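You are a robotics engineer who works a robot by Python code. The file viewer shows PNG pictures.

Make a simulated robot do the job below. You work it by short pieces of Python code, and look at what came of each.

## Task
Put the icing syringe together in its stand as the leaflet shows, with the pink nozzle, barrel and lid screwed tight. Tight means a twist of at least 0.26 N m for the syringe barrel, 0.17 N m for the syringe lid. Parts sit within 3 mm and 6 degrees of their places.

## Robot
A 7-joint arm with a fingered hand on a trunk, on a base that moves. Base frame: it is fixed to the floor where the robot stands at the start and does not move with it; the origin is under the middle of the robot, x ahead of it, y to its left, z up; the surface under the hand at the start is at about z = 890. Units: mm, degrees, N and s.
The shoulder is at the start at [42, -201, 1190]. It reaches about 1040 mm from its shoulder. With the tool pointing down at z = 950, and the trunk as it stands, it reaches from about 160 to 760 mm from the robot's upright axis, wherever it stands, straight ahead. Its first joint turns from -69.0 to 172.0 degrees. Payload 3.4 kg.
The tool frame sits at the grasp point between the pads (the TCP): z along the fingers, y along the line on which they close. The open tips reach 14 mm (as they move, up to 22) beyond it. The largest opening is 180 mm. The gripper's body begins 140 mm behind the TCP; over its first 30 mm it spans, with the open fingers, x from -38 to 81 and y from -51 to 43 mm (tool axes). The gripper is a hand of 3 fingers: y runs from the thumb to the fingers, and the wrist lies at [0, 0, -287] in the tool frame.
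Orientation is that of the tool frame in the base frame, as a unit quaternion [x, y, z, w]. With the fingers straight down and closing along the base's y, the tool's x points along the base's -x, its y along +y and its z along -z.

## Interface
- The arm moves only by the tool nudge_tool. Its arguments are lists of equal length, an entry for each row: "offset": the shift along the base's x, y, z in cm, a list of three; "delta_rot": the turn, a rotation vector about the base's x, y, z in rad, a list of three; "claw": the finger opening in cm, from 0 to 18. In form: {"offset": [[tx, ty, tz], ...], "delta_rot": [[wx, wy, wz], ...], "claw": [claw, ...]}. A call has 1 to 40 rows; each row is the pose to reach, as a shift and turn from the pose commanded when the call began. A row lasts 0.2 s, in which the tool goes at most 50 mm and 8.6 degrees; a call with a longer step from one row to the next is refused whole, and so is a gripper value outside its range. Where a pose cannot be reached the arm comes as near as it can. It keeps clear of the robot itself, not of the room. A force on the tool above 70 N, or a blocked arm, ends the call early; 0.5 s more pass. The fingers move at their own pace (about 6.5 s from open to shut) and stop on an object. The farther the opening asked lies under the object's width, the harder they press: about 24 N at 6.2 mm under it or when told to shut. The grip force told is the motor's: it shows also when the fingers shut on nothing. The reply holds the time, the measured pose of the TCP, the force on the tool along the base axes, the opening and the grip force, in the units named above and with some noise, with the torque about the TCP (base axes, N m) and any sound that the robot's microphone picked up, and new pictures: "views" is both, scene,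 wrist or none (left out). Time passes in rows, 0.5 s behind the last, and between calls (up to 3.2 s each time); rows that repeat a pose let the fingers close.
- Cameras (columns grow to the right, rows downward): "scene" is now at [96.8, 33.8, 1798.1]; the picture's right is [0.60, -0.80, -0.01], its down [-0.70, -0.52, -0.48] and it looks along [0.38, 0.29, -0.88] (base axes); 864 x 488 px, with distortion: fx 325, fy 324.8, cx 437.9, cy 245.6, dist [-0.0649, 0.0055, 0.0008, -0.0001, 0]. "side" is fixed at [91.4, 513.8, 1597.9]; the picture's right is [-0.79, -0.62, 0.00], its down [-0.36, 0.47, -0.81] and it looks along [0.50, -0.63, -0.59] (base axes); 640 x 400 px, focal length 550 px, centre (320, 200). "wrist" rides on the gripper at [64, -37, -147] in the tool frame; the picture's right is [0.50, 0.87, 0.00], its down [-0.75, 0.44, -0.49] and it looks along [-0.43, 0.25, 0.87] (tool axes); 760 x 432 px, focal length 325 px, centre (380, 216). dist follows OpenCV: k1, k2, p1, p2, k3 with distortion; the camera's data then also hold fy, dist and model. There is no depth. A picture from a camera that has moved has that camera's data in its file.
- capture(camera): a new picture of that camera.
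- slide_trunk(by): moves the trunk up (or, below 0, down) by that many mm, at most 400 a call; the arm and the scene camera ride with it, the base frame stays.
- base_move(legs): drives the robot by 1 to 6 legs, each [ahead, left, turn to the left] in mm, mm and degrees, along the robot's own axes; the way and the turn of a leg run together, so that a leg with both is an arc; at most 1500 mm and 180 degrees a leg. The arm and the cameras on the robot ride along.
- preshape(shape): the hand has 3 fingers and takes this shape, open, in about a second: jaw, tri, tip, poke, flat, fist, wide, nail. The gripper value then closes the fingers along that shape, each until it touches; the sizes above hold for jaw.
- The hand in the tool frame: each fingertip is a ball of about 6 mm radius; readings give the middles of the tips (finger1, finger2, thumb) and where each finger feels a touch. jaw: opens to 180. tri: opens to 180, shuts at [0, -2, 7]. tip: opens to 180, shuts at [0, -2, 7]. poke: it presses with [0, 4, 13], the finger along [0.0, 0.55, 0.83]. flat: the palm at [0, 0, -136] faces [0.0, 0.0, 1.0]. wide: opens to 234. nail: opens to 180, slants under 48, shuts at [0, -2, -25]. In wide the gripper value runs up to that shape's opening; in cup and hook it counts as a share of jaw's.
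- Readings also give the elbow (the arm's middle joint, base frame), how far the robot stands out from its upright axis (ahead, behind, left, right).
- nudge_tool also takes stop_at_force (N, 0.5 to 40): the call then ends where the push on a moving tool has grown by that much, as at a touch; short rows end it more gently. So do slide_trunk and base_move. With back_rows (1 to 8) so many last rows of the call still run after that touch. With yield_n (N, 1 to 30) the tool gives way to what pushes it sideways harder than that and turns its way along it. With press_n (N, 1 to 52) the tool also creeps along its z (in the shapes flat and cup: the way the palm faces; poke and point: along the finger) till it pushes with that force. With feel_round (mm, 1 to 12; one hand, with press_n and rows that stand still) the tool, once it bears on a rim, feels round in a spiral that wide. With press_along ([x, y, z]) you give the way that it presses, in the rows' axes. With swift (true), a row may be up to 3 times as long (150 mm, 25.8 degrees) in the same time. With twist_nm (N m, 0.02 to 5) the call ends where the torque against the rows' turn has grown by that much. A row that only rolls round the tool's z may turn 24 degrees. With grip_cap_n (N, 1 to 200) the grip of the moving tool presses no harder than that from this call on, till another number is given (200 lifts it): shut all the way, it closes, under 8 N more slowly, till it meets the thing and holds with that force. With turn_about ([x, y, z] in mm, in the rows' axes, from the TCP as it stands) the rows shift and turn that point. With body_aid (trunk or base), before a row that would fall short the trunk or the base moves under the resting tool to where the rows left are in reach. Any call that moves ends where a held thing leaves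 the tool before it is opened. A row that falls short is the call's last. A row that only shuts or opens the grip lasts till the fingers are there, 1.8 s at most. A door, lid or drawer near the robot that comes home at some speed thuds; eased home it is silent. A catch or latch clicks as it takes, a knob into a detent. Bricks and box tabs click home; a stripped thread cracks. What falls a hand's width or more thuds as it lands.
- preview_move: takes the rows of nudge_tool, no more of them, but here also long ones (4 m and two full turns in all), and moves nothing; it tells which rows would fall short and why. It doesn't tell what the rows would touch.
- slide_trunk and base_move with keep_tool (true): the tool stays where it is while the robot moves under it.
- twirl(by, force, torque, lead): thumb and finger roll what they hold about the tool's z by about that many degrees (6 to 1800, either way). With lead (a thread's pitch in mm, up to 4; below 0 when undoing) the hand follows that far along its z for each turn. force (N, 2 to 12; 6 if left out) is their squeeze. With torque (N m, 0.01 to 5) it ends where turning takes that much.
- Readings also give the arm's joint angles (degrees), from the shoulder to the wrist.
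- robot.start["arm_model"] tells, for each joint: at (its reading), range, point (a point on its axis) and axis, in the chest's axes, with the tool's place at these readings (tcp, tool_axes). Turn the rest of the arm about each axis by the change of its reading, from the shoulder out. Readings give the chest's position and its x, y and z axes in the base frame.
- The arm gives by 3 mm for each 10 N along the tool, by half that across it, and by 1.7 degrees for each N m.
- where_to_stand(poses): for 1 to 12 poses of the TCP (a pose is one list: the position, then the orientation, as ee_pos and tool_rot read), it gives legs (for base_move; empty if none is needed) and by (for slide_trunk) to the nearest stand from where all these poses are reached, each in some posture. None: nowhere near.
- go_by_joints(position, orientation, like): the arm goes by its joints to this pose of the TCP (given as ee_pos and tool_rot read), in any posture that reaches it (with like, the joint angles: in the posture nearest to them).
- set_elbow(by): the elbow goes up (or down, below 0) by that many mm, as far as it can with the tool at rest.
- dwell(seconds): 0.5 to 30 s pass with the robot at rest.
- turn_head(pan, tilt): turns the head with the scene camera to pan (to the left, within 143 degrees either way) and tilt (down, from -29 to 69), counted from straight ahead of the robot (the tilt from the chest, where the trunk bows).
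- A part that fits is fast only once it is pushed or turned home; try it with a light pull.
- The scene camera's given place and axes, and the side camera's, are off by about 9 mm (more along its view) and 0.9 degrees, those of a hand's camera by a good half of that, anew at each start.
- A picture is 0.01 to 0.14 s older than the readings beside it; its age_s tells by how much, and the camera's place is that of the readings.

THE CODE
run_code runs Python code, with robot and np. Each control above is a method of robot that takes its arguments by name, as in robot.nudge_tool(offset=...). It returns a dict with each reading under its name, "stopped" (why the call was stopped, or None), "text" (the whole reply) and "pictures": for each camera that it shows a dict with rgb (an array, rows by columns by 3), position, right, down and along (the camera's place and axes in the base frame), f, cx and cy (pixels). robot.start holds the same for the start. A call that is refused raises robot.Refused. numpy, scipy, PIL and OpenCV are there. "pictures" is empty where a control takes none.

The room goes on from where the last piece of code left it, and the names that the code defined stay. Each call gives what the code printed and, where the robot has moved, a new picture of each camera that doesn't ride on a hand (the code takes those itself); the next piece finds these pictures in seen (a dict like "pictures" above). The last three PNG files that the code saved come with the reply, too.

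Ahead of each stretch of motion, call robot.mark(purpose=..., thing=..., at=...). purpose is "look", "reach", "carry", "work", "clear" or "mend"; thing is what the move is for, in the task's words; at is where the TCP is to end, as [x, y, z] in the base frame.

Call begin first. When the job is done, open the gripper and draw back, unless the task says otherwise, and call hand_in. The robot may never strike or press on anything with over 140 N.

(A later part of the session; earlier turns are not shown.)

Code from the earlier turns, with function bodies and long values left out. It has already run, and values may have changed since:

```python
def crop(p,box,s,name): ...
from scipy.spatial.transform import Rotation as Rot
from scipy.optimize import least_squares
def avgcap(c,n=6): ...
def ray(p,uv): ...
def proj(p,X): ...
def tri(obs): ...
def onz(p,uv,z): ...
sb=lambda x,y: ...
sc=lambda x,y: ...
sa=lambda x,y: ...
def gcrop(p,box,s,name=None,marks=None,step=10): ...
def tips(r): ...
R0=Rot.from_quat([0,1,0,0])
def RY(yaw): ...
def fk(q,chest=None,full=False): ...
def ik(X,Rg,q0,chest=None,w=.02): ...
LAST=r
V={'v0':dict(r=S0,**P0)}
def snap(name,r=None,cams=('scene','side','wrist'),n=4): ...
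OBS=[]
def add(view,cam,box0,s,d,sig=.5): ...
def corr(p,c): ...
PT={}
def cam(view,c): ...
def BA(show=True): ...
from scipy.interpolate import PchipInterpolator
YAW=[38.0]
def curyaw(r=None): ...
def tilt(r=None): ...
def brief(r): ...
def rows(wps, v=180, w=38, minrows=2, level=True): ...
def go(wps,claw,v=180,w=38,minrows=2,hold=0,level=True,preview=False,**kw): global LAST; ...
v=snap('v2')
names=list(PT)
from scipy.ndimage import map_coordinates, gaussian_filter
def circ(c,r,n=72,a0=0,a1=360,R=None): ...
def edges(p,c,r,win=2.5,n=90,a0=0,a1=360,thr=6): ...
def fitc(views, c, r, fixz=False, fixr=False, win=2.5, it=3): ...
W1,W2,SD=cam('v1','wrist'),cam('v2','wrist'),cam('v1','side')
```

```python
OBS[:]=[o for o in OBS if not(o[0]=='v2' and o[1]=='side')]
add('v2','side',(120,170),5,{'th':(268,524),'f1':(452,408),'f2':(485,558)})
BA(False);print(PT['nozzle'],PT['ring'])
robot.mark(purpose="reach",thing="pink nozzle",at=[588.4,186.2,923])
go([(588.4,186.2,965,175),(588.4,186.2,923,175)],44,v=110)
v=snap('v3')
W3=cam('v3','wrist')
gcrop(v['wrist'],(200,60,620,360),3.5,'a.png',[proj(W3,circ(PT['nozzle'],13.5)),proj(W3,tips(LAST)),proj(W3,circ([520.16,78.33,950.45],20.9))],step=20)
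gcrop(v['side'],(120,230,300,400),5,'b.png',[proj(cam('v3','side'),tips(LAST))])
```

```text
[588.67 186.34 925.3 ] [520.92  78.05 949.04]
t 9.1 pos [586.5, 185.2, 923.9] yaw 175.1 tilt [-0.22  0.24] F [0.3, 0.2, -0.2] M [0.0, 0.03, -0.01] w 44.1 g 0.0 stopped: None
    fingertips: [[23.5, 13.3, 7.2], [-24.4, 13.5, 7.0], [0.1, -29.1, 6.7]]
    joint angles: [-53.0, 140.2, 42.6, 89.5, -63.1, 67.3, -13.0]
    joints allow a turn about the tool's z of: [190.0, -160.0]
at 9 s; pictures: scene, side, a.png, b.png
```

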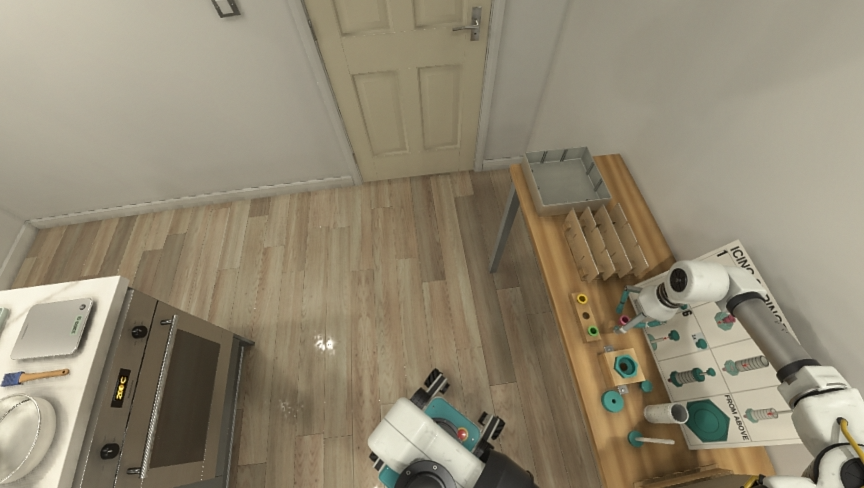

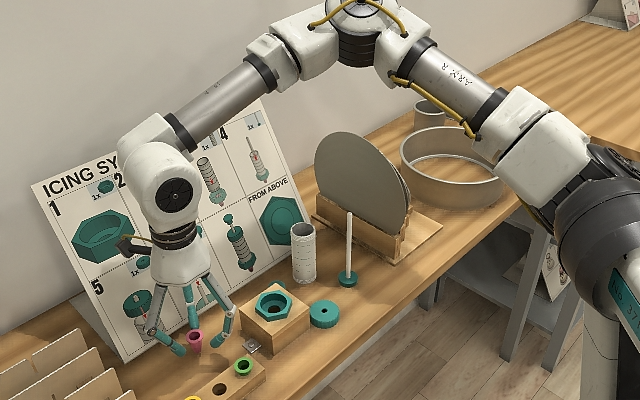

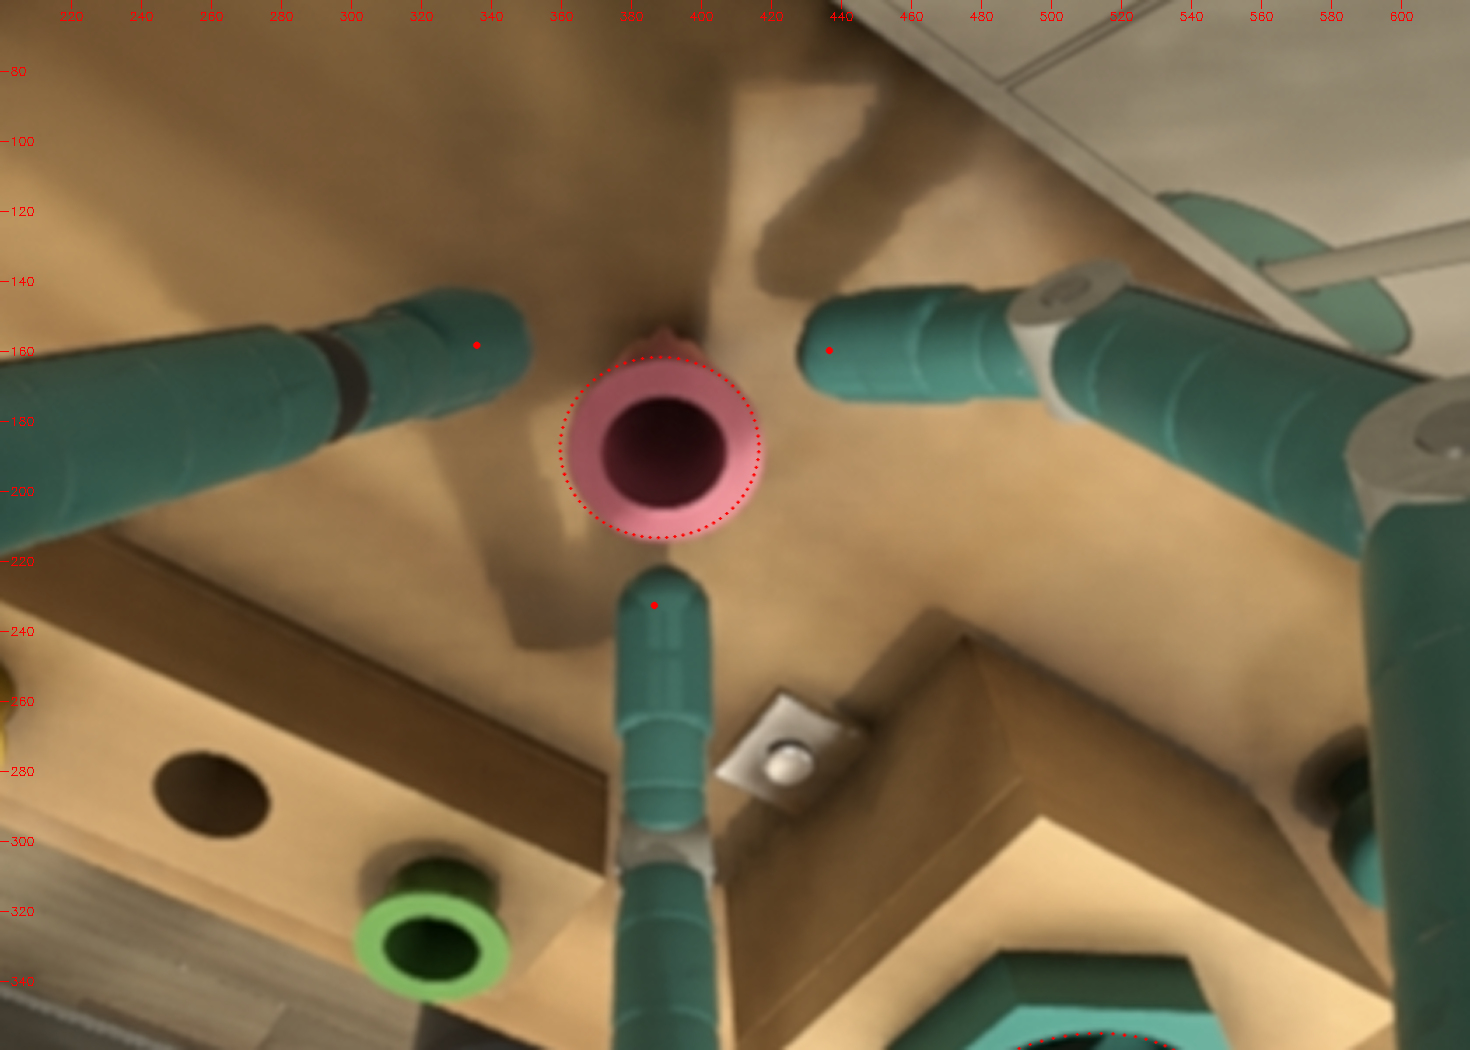

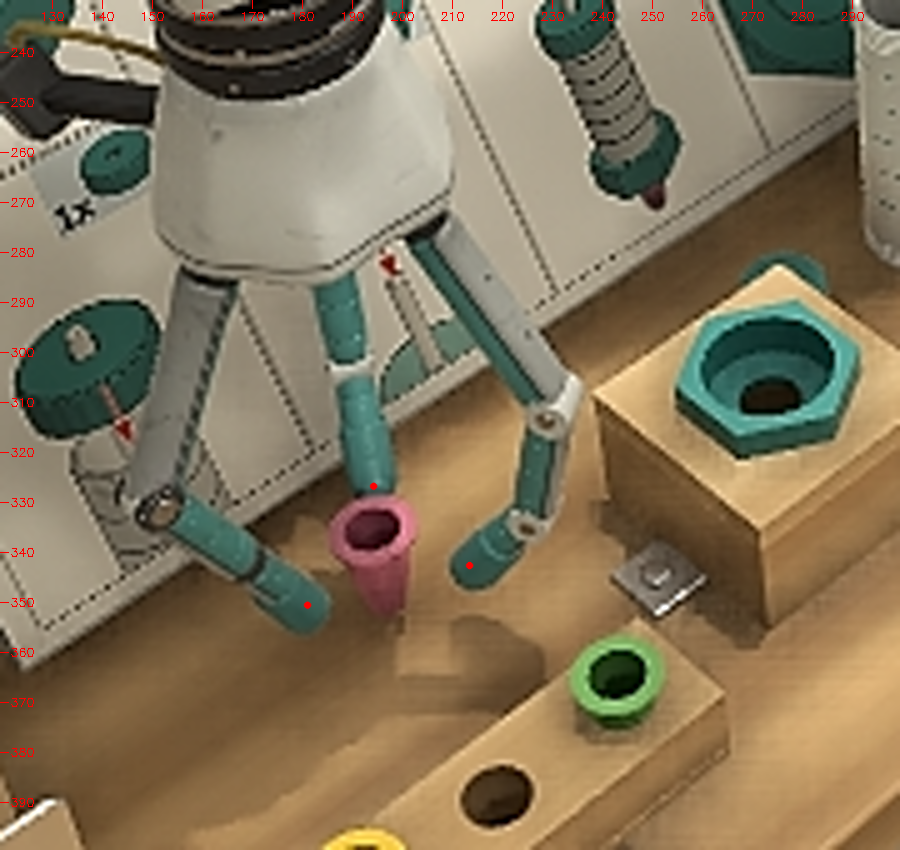

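```python
add('v3','wrist',(200,60),3.5,{'nozzle':(664,453.5),'green':(432,949),'hole':(212,795),'st1':(1042,815)})
add('v3','wrist',(200,60),3.5,{'f2':(663,611),'th':(478,347),'f1':(846,350)},.25)
add('v3','side',(120,230),5,{'th':(304,607),'f2':(474,565)})
BA()
def campose(p):
    B=np.stack([p['right'],p['down'],p['along']],1);U,_,Vt=np.linalg.svd(B);return np.array(p['position']),U@Vt
L=[]
for k in V:
    o,B=campose(V[k]['wrist']);R=Rot.from_quat(V[k]['r']['tool_rot'])
    L.append((R.inv().apply(o-V[k]['r']['ee_pos']),R.inv()*Rot.from_matrix(B)));print(k,L[-1][0],L[-1][1].as_rotvec(degrees=True))
CT=np.mean([l[0] for l in L],0);CR=Rot.concatenate([l[1] for l in L]).mean()
def tool_from(p):
    o,B=campose(p);R=Rot.from_matrix(B)*CR.inv();return o-R.apply(CT),R
for i in range(3): print(tool_from(robot.capture(camera='wrist')['pictures']['wrist'])[0])
W1,W2,W3,SD=cam('v1','wrist'),cam('v2','wrist'),cam('v3','wrist'),cam('v1','side')
print(fitc([W1,W2,W3,SD],PT['nozzle'],13.5),fitc([W1,W2,W3,SD],PT['nozzle'],8.3))
```

```text
rms 0.49523327364620506
scene [ 5.79  7.03  9.4  -0.44 -1.13  0.04] [3.34 3.64 1.75 0.2  0.2  0.22]
side [2.62 5.43 5.43 0.25 0.24 0.8 ] [2.77 2.75 1.18 0.18 0.18 0.1 ]
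wrist [-3.56  2.15  8.26 -0.5  -0.45  0.05] [0.78 0.79 0.74 0.14 0.13 0.14]
barrel [559.33 -46.41 998.85] [0.61 0.51 0.89]
green [488.38 182.73 930.4 ] [0.52 0.49 0.89]
hole [493.9  227.16 918.28] [0.56 0.5  0.93]
knob [568.97  18.56 909.09] [0.6  0.62 1.26]
leafBL [657.03 272.86 894.8 ] [0.76 0.72 1.39]
leafTL [ 807.29  253.54 1152.92] [1.2  0.86 1.15]
leafTR [ 756.77 -162.82 1152.91] [1.64 1.25 1.22]
lid [471.58  10.3  905.14] [0.6  0.54 1.01]
nozzle [588.78 186.42 925.5 ] [0.48 0.5  0.99]
piston [488.97 -82.69 900.  ] [0.7  0.61 1.54]
ring [521.17  78.1  948.9 ] [0.52 0.5  0.95]
rodtop [ 489.02  -82.64 1043.94] [0.55 0.45 0.91]
st1 [564.91 113.23 938.91] [0.47 0.5  0.86]
st2 [485.54 122.58 938.08] [0.53 0.53 0.91]
st3 [475.54  43.56 939.12] [0.56 0.53 0.9 ]
st4 [555.27  33.42 937.95] [0.66 0.59 0.95]
yellow [499.4  271.84 930.17] [0.69 0.78 1.29]
v0 [  64.52  -36.64 -147.82] [-26.53 -15.55  58.55]
v1 [  62.99  -37.76 -148.62] [-26.56 -15.41  58.56]
v2 [  63.92  -37.08 -147.57] [-26.58 -15.55  58.57]
v3 [  64.68  -37.11 -147.93] [-26.72 -15.39  58.52]
[587.17 184.71 923.92]
[587.17 184.71 923.92]
[587.17 184.71 923.92]
(array([588.84, 186.43, 925.85,  13.5 ]), 0.18, [90, 90, 90, 88]) (array([588.83, 186.6 , 926.13,   8.34]), 0.11, [90, 90, 90, 90])
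at 9 s; pictures: none, as the robot has not moved
```

```python
def settle(p=None):
    # blend the reading with the pose that the wrist picture carries
    p=p or robot.capture(camera='wrist')['pictures']['wrist']
    x,R=tool_from(p)
    LAST['ee_pos']=list(np.round((np.array(LAST['ee_pos'])+x)/2,2))
    LAST['tool_rot']=list(Rot.concatenate([R,Rot.from_quat(LAST['tool_rot'])]).mean().as_quat())
    print('cam pose',x,'blend',np.array(LAST['ee_pos']),'tilt',tilt())
settle()
go([(588.8,186.5,923,175)],0,hold=2,grip_cap_n=8)
settle()
v=snap('v4')
W=cam('v4','wrist')
gcrop(v['wrist'],(280,100,500,280),5,'a.png',[proj(W,circ(PT['nozzle'],13.5)),proj(W,tips(LAST))],step=20)
gcrop(v['side'],(140,290,260,380),8,'b.png',[proj(cam('v4','side'),tips(LAST))])
```

```text
cam pose [587.17 184.71 923.92] blend [586.83 184.96 923.91] tilt [-0.22  0.17]
t 10.5 pos [590.4, 186.6, 922.9] yaw 175.1 tilt [0.24 0.22] F [-0.8, -0.7, 1.0] M [0.02, 0.01, -0.02] w 16.1 g 7.3 stopped: None
    mean force: [-0.15, -0.34, -0.17]
    fingertips: [[12.0, 6.1, 7.6], [-11.2, 8.1, 7.6], [0.0, -16.6, 6.7]]
    touch: [[7.9, 4.5, 8.4], [-8.3, 5.1, 7.9], [0.3, -11.1, 5.2]]
    joint angles: [-53.1, 140.7, 42.5, 89.1, -63.3, 67.1, -13.0]
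    joints allow a turn about the tool's z of: [190.0, -160.0]
cam pose [590.36 186.17 923.44] blend [590.38 186.38 923.17] tilt [0.22 0.15]
at 11 s; pictures: scene, side, a.png, b.png
```

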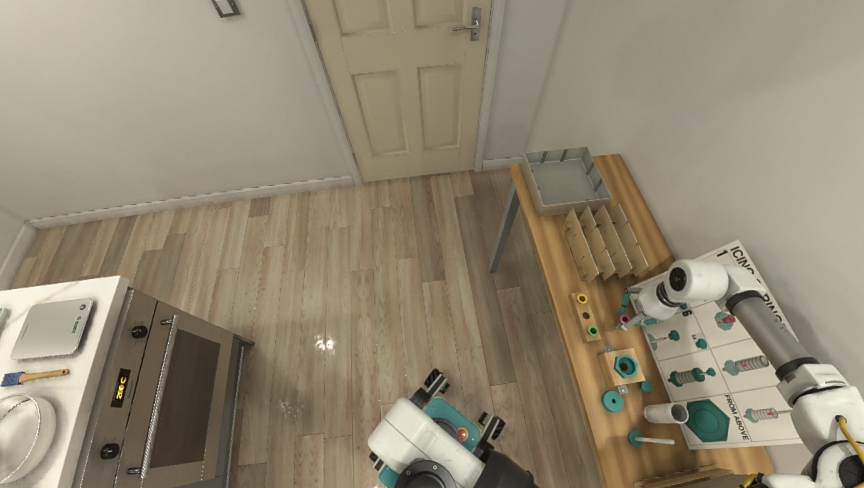

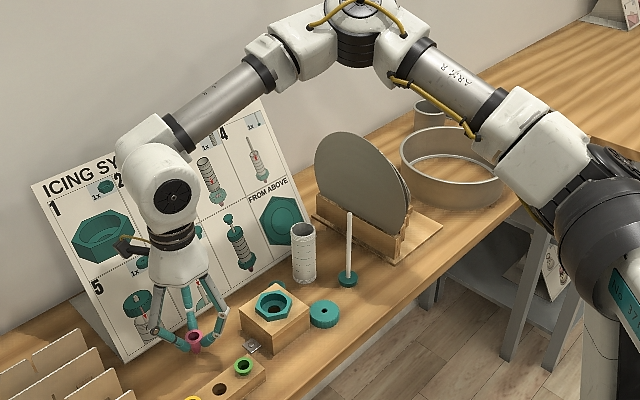

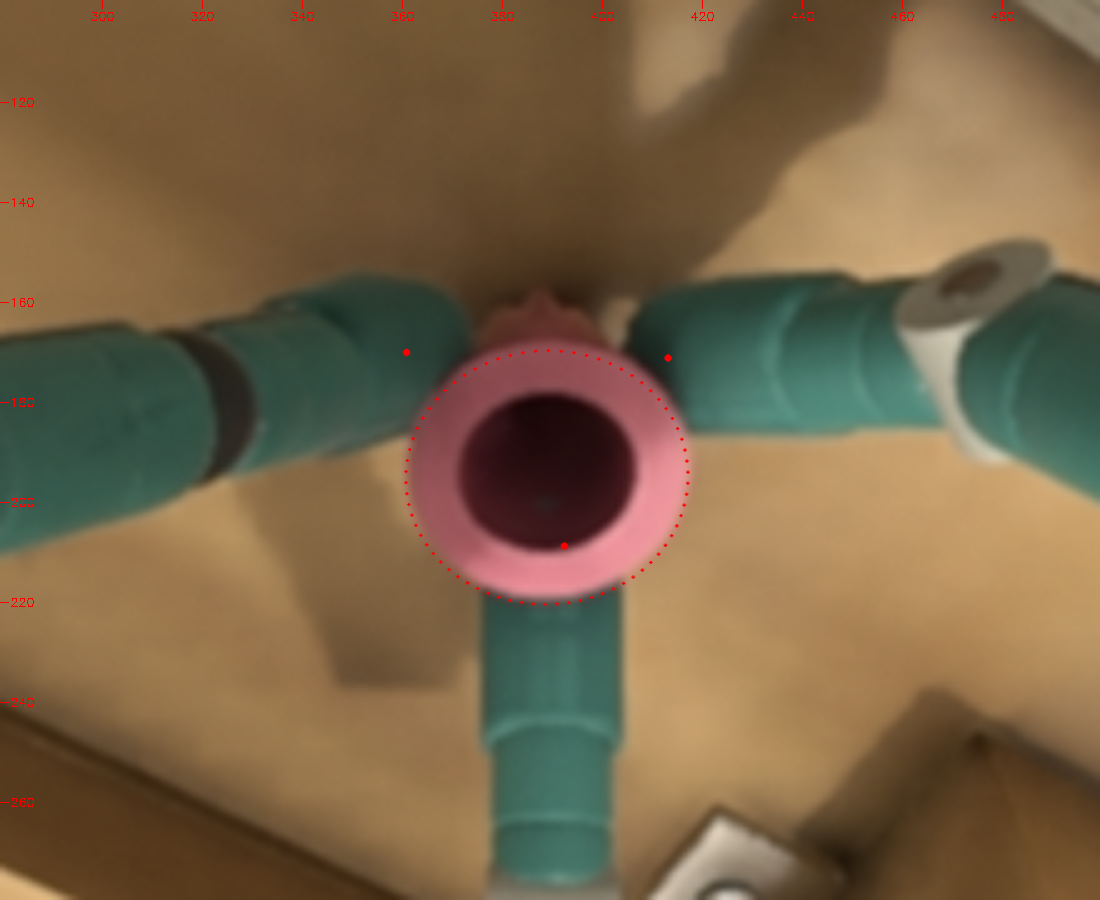

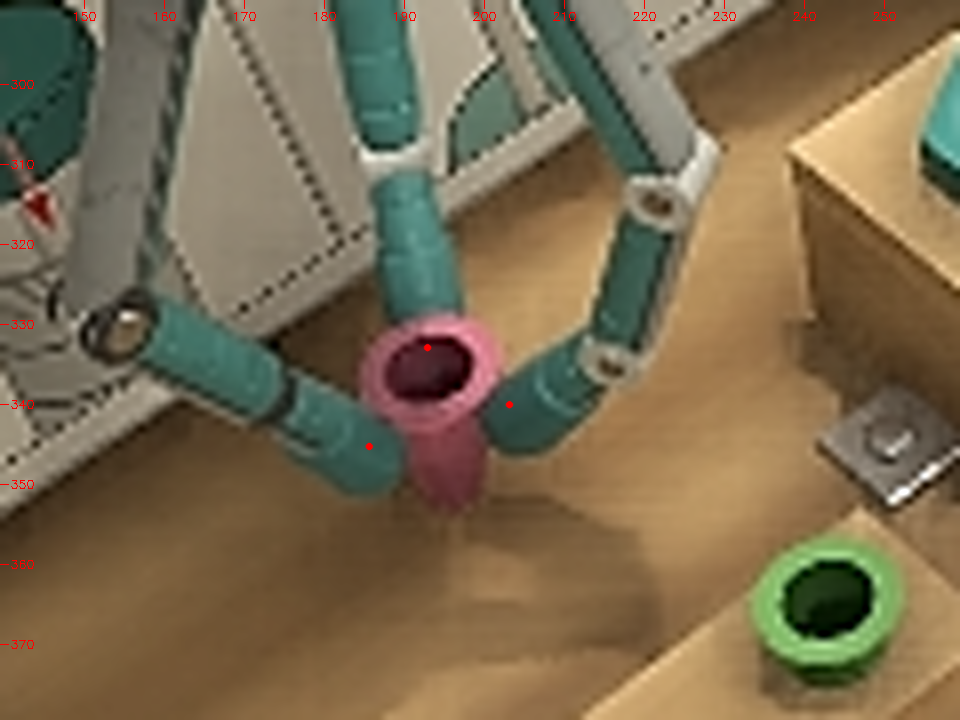

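```python
RING=np.array([520.6,78.4,950.2])
robot.mark(purpose="carry",thing="pink nozzle",at=[520.6,78.4,965])
go([(590,186,965,180),(560,138,1008,205),(521.5,79,996,225)],0,v=140)
settle()
v=snap('v5')
W=cam('v5','wrist')
gcrop(v['wrist'],(200,40,600,340),4,'a.png',[proj(W,circ(RING,20.9)),proj(W,circ(RING-[0,0,15.3],10)),proj(W,PT['lid']),proj(W,PT['knob'])],step=20)
gcrop(v['side'],(220,230,350,350),8,'b.png',[proj(cam('v5','side'),tips(LAST))])
```

```text
t 13.0 pos [522.9, 80.5, 994.6] yaw 224.7 tilt [-0.06 -0.15] F [0.5, 0.2, 0.1] M [0.02, 0.0, 0.0] w 18.7 g 8.3 stopped: None
    fingertips: [[8.7, 6.9, 7.2], [-12.1, 5.7, 6.8], [0.1, -14.5, 6.4]]
    touch: [[7.1, 4.3, 7.0], [-8.7, 4.3, 6.5], [-0.5, -10.9, 6.1]]
    joint angles: [-40.3, 122.9, 46.4, 109.5, -69.7, 80.2, -55.0]
    joints allow a turn about the tool's z of: [240.0, -120.0]
cam pose [523.41  79.74 994.54] blend [523.16  80.12 994.57] tilt [ 0.02 -0.29]
at 13 s; pictures: scene, side, a.png, b.png
```

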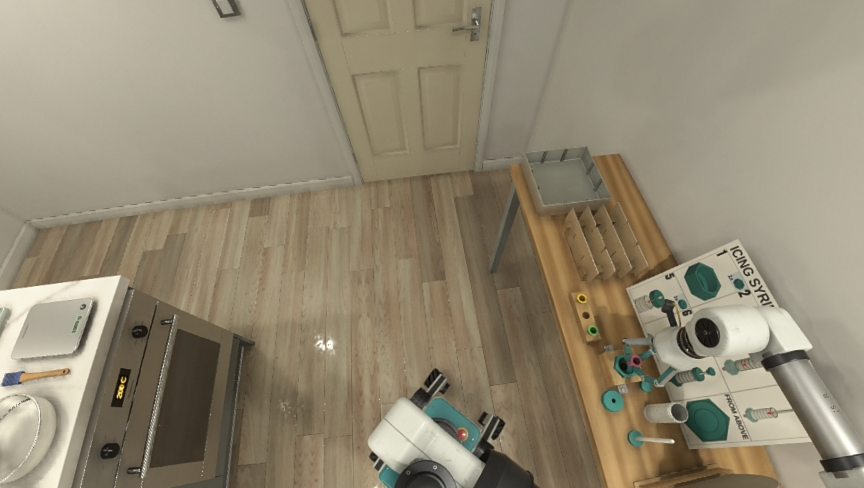

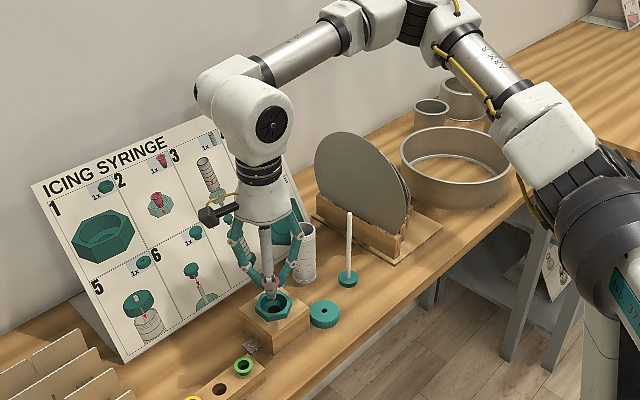

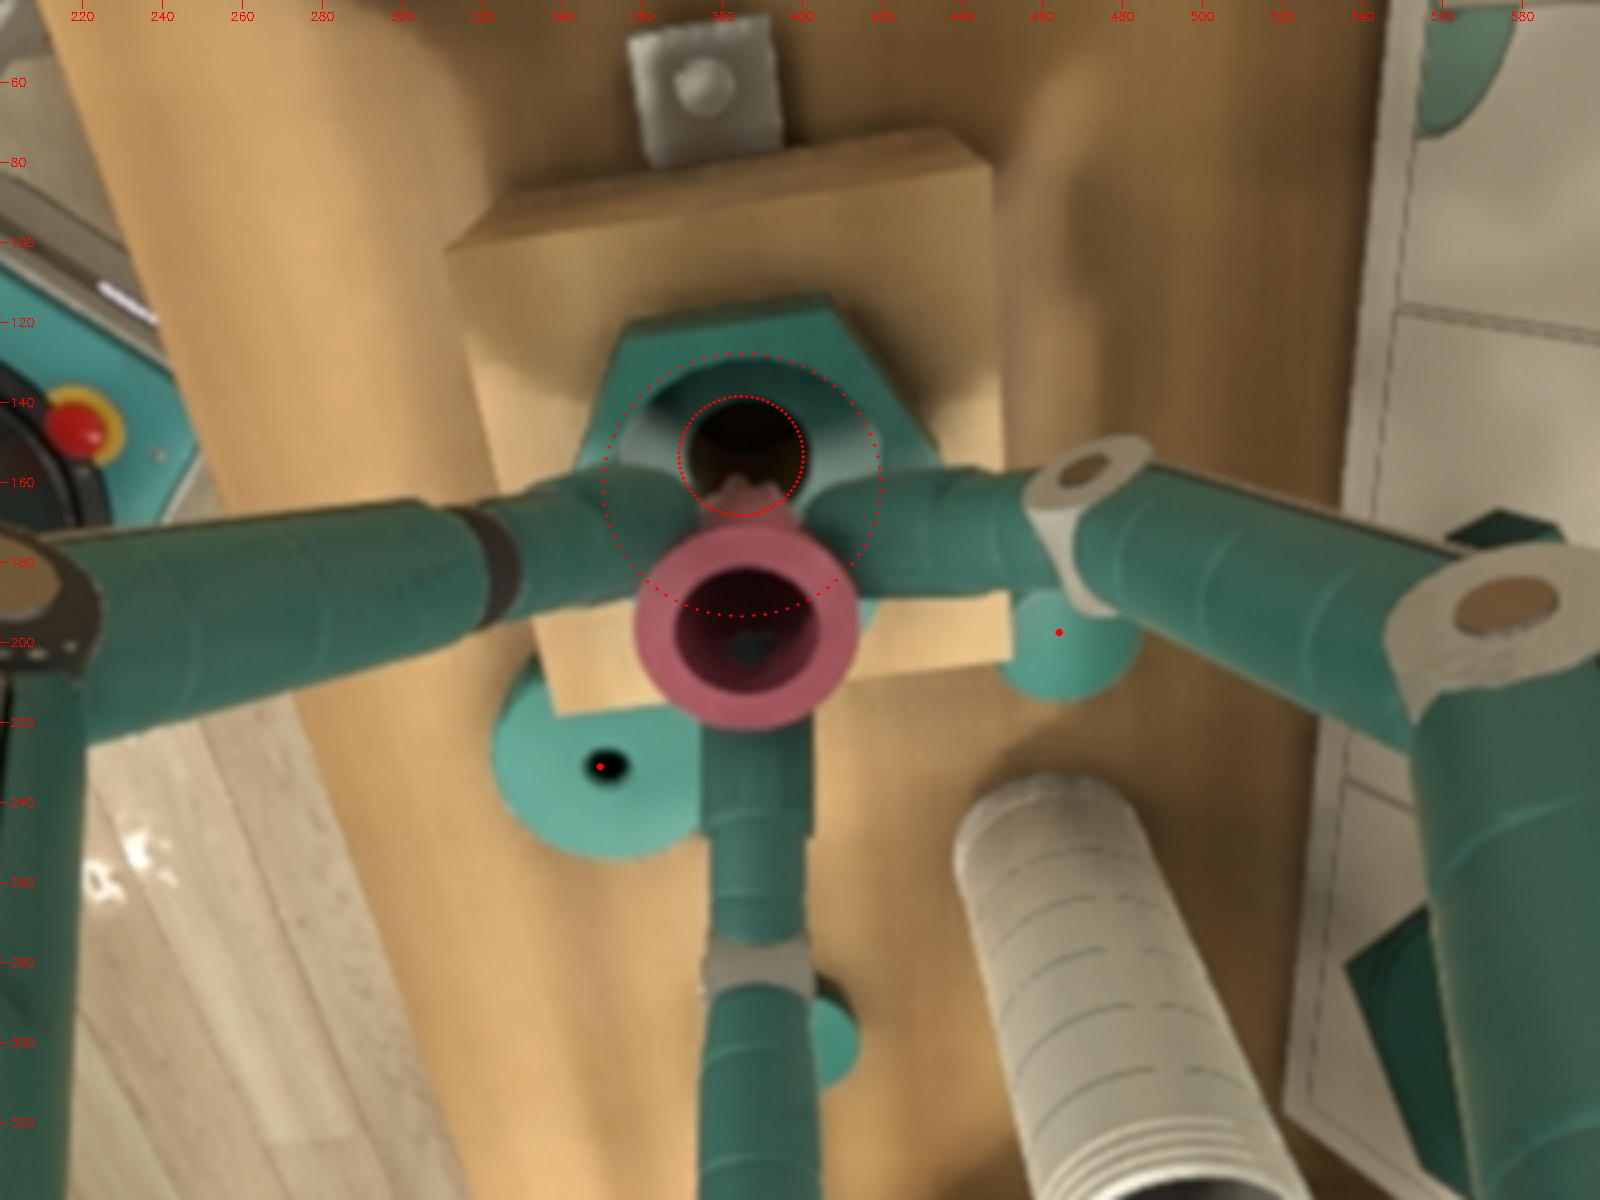

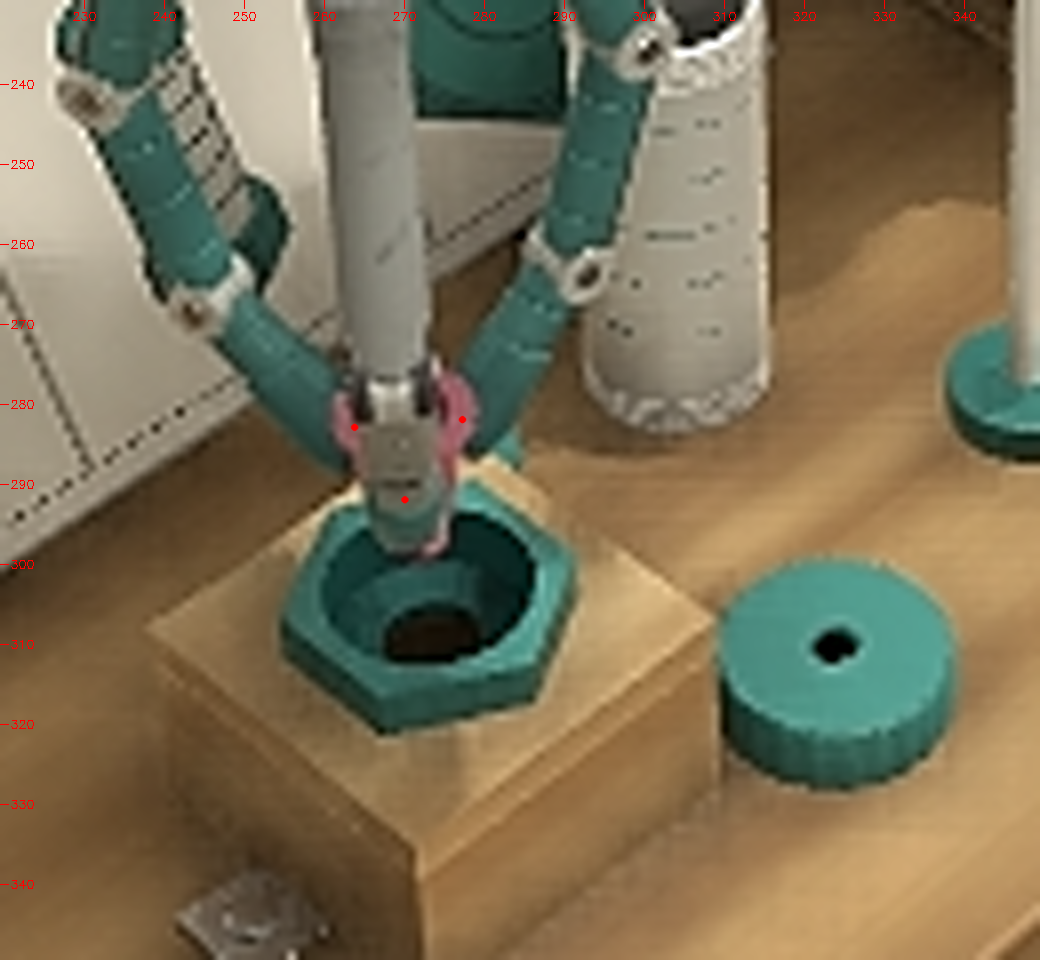

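```python
add('v5','wrist',(200,40),4,{'st1':(992,164),'st2':(445,251),'st3':(556,716),'st4':(1012,658),'lid':(607,766),'knob':(1066,637)})
BA()
W1,W2,W3,W5,SD=cam('v1','wrist'),cam('v2','wrist'),cam('v3','wrist'),cam('v5','wrist'),cam('v1','side')
a=fitc([W1,W2,SD,(W5,20,130)],RING,20.9);b=fitc([W1,W2,SD,(W5,-20,170)],RING-[0,0,15.3],10);print(a,b)
c=onz(W5,(200+747/4-.375,40+629/4-.375),997.6)
n=fitc([W5],c,13.5,fixr=True);print(n,tool_from(V['v5']['wrist'])[0])
```

```text
rms 0.5138170389848157
scene [ 5.33  7.99  9.23 -0.4  -1.09 -0.03] [3.31 3.63 1.73 0.2  0.2  0.21]
side [3.47 6.15 5.28 0.31 0.17 0.84] [2.73 2.72 1.19 0.18 0.18 0.1 ]
wrist [-3.81  1.43  7.92 -0.56 -0.46 -0.08] [0.69 0.71 0.72 0.13 0.12 0.13]
barrel [560.11 -46.63 998.51] [0.52 0.45 0.88]
green [488.78 182.68 930.3 ] [0.5  0.46 0.86]
hole [494.25 227.17 918.23] [0.54 0.48 0.9 ]
knob [569.65  18.43 908.87] [0.47 0.53 1.15]
leafBL [657.46 273.02 895.  ] [0.73 0.68 1.32]
leafTL [ 807.43  253.79 1153.49] [1.2  0.83 1.1 ]
leafTR [ 756.99 -162.72 1153.46] [1.63 1.23 1.17]
lid [472.22  10.2  904.56] [0.49 0.48 0.96]
nozzle [589.3  186.6  925.37] [0.44 0.43 0.95]
piston [489.59 -82.96 899.73] [0.64 0.58 1.53]
ring [521.77  78.01 948.61] [0.47 0.45 0.94]
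rodtop [ 489.6   -82.96 1043.67] [0.49 0.41 0.91]
st1 [565.52 113.15 938.67] [0.38 0.38 0.82]
st2 [486.27 122.39 937.84] [0.44 0.42 0.88]
st3 [476.27  43.35 938.82] [0.46 0.45 0.85]
st4 [555.92  33.25 937.76] [0.47 0.46 0.89]
yellow [499.71 271.86 930.06] [0.68 0.77 1.26]
(array([521.03,  78.37, 949.71,  20.85]), 0.19, [90, 75, 90, 87]) (array([520.97,  78.45, 934.21,   9.9 ]), 0.11, [90, 90, 86, 90])
(array([520.47,  80.26, 998.25,  13.5 ]), 0.23, [90]) [523.41  79.74 994.54]
at 13 s; pictures: none, as the robot has not moved
```

```python
RING=np.array([521.0,78.4,949.7])
go([(523.4,78.9,985,225),(523.4,78.9,964.5,225)],0,v=40,stop_at_force=3,level=False)
settle()
v=snap('v6')
W=cam('v6','wrist')
gcrop(v['wrist'],(280,80,500,260),6,'a.png',[proj(W,circ(RING,20.9)),proj(W,circ(RING-[0,0,15.3],10))],step=20)
gcrop(v['side'],(220,230,350,350),8,'b.png',[proj(cam('v6','side'),tips(LAST))])
```

```text
t 15.0 pos [523.1, 78.4, 965.7] yaw 225.2 tilt [-0.04  0.11] F [-0.4, -1.0, -0.1] M [-0.01, -0.01, 0.03] w 18.7 g 8.1 stopped: None
    fingertips: [[8.7, 6.9, 7.2], [-12.1, 5.7, 6.8], [0.1, -14.5, 6.4]]
    touch: [[6.7, 4.2, 6.7], [-8.9, 4.7, 7.3], [0.3, -9.9, 6.4]]
    joint angles: [-42.3, 122.3, 44.8, 110.7, -72.0, 76.7, -55.0]
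    joints allow a turn about the tool's z of: [240.0, -120.0]
cam pose [523.24  78.98 965.95] blend [523.17  78.69 965.82] tilt [0.03 0.03]
at 15 s; pictures: scene, side, a.png, b.png
```

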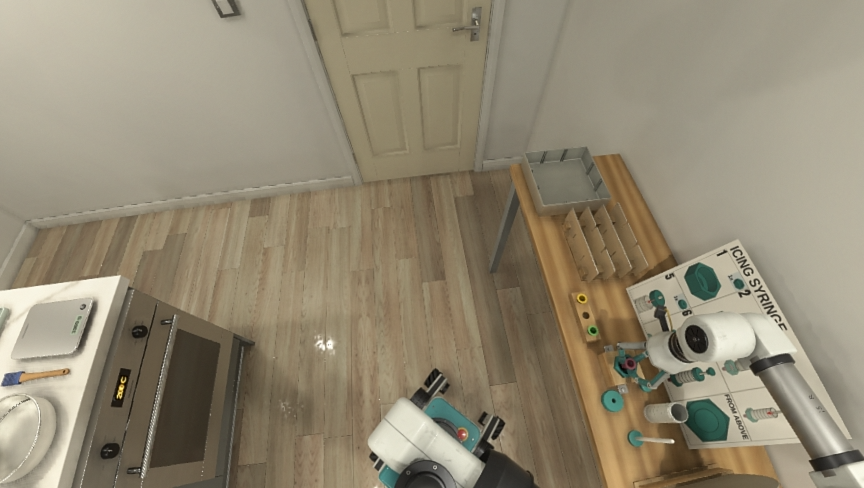

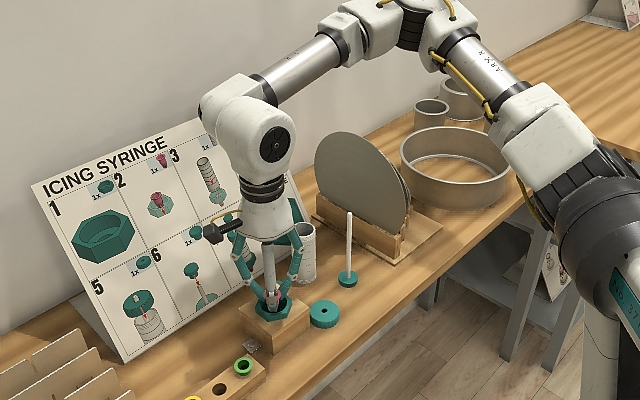

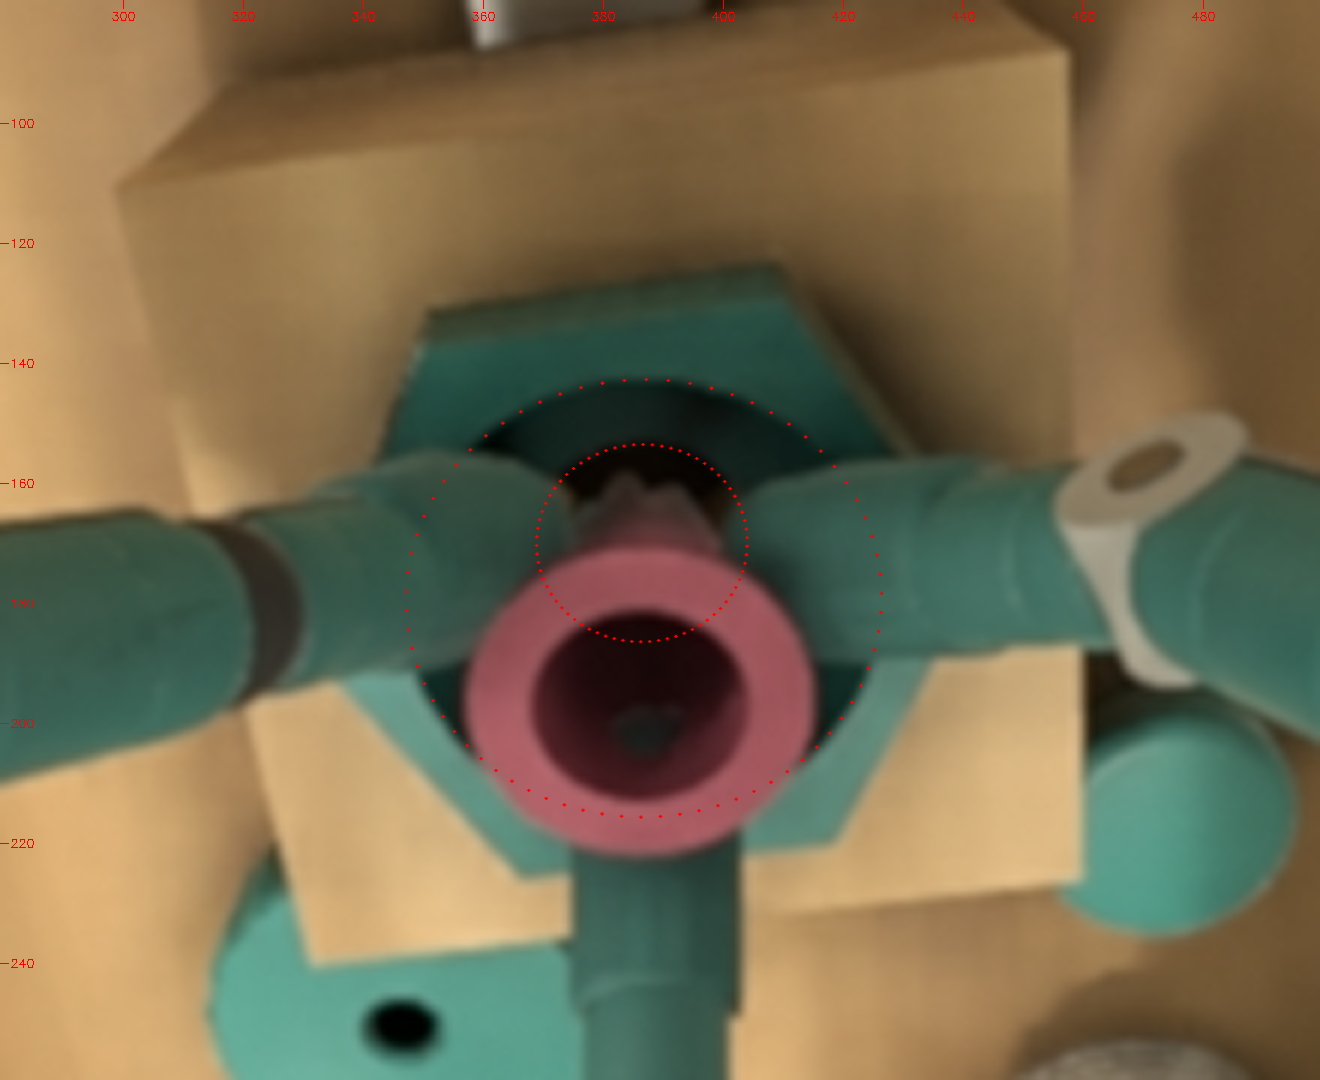

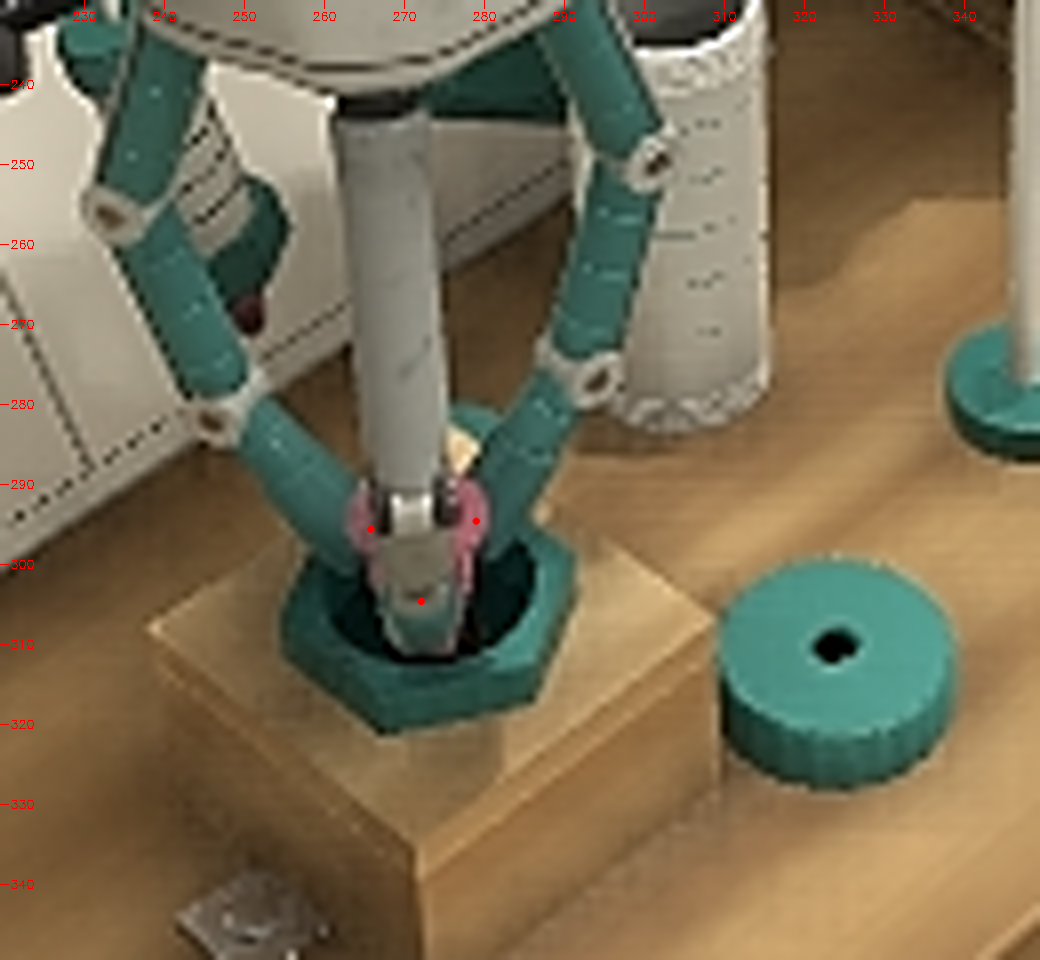

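```python
def still(claw,n=2,**kw):
    global LAST
    LAST=robot.nudge_tool(offset=[[0,0,0]]*n,delta_rot=[[0,0,0]]*n,claw=[claw/10]*n,**kw);brief(LAST);return LAST
robot.mark(purpose="clear",thing="pink nozzle",at=[523,78.7,965.5])
still(46,1)
settle()
v=snap('v7')
W=cam('v7','wrist')
gcrop(v['wrist'],(280,80,500,260),6,'a.png',[proj(W,circ(RING,20.9)),proj(W,circ(RING-[0,0,13.5],13.5))],step=20)
gcrop(v['side'],(220,250,350,350),8,'b.png')
gcrop(v['scene'],(595,335,665,400),12,'c.png')
```

```text
t 16.3 pos [523.2, 78.3, 965.7] yaw 225.2 tilt [-0.04  0.11] F [0.7, 0.1, 0.6] M [-0.03, 0.0, 0.02] w 47.4 g 0.1 stopped: None
    mean force: [0.03, -0.16, -0.07]
    fingertips: [[26.0, 15.0, 7.1], [-26.0, 13.9, 7.1], [-0.3, -29.8, 6.6]]
    joint angles: [-42.3, 122.3, 44.8, 110.7, -72.0, 76.7, -55.0]
    joints allow a turn about the tool's z of: [240.0, -120.0]
cam pose [523.3   78.92 965.93] blend [523.25  78.61 965.82] tilt [0.03 0.03]
at 16 s; pictures: scene, side, a.png, b.png, c.png
```

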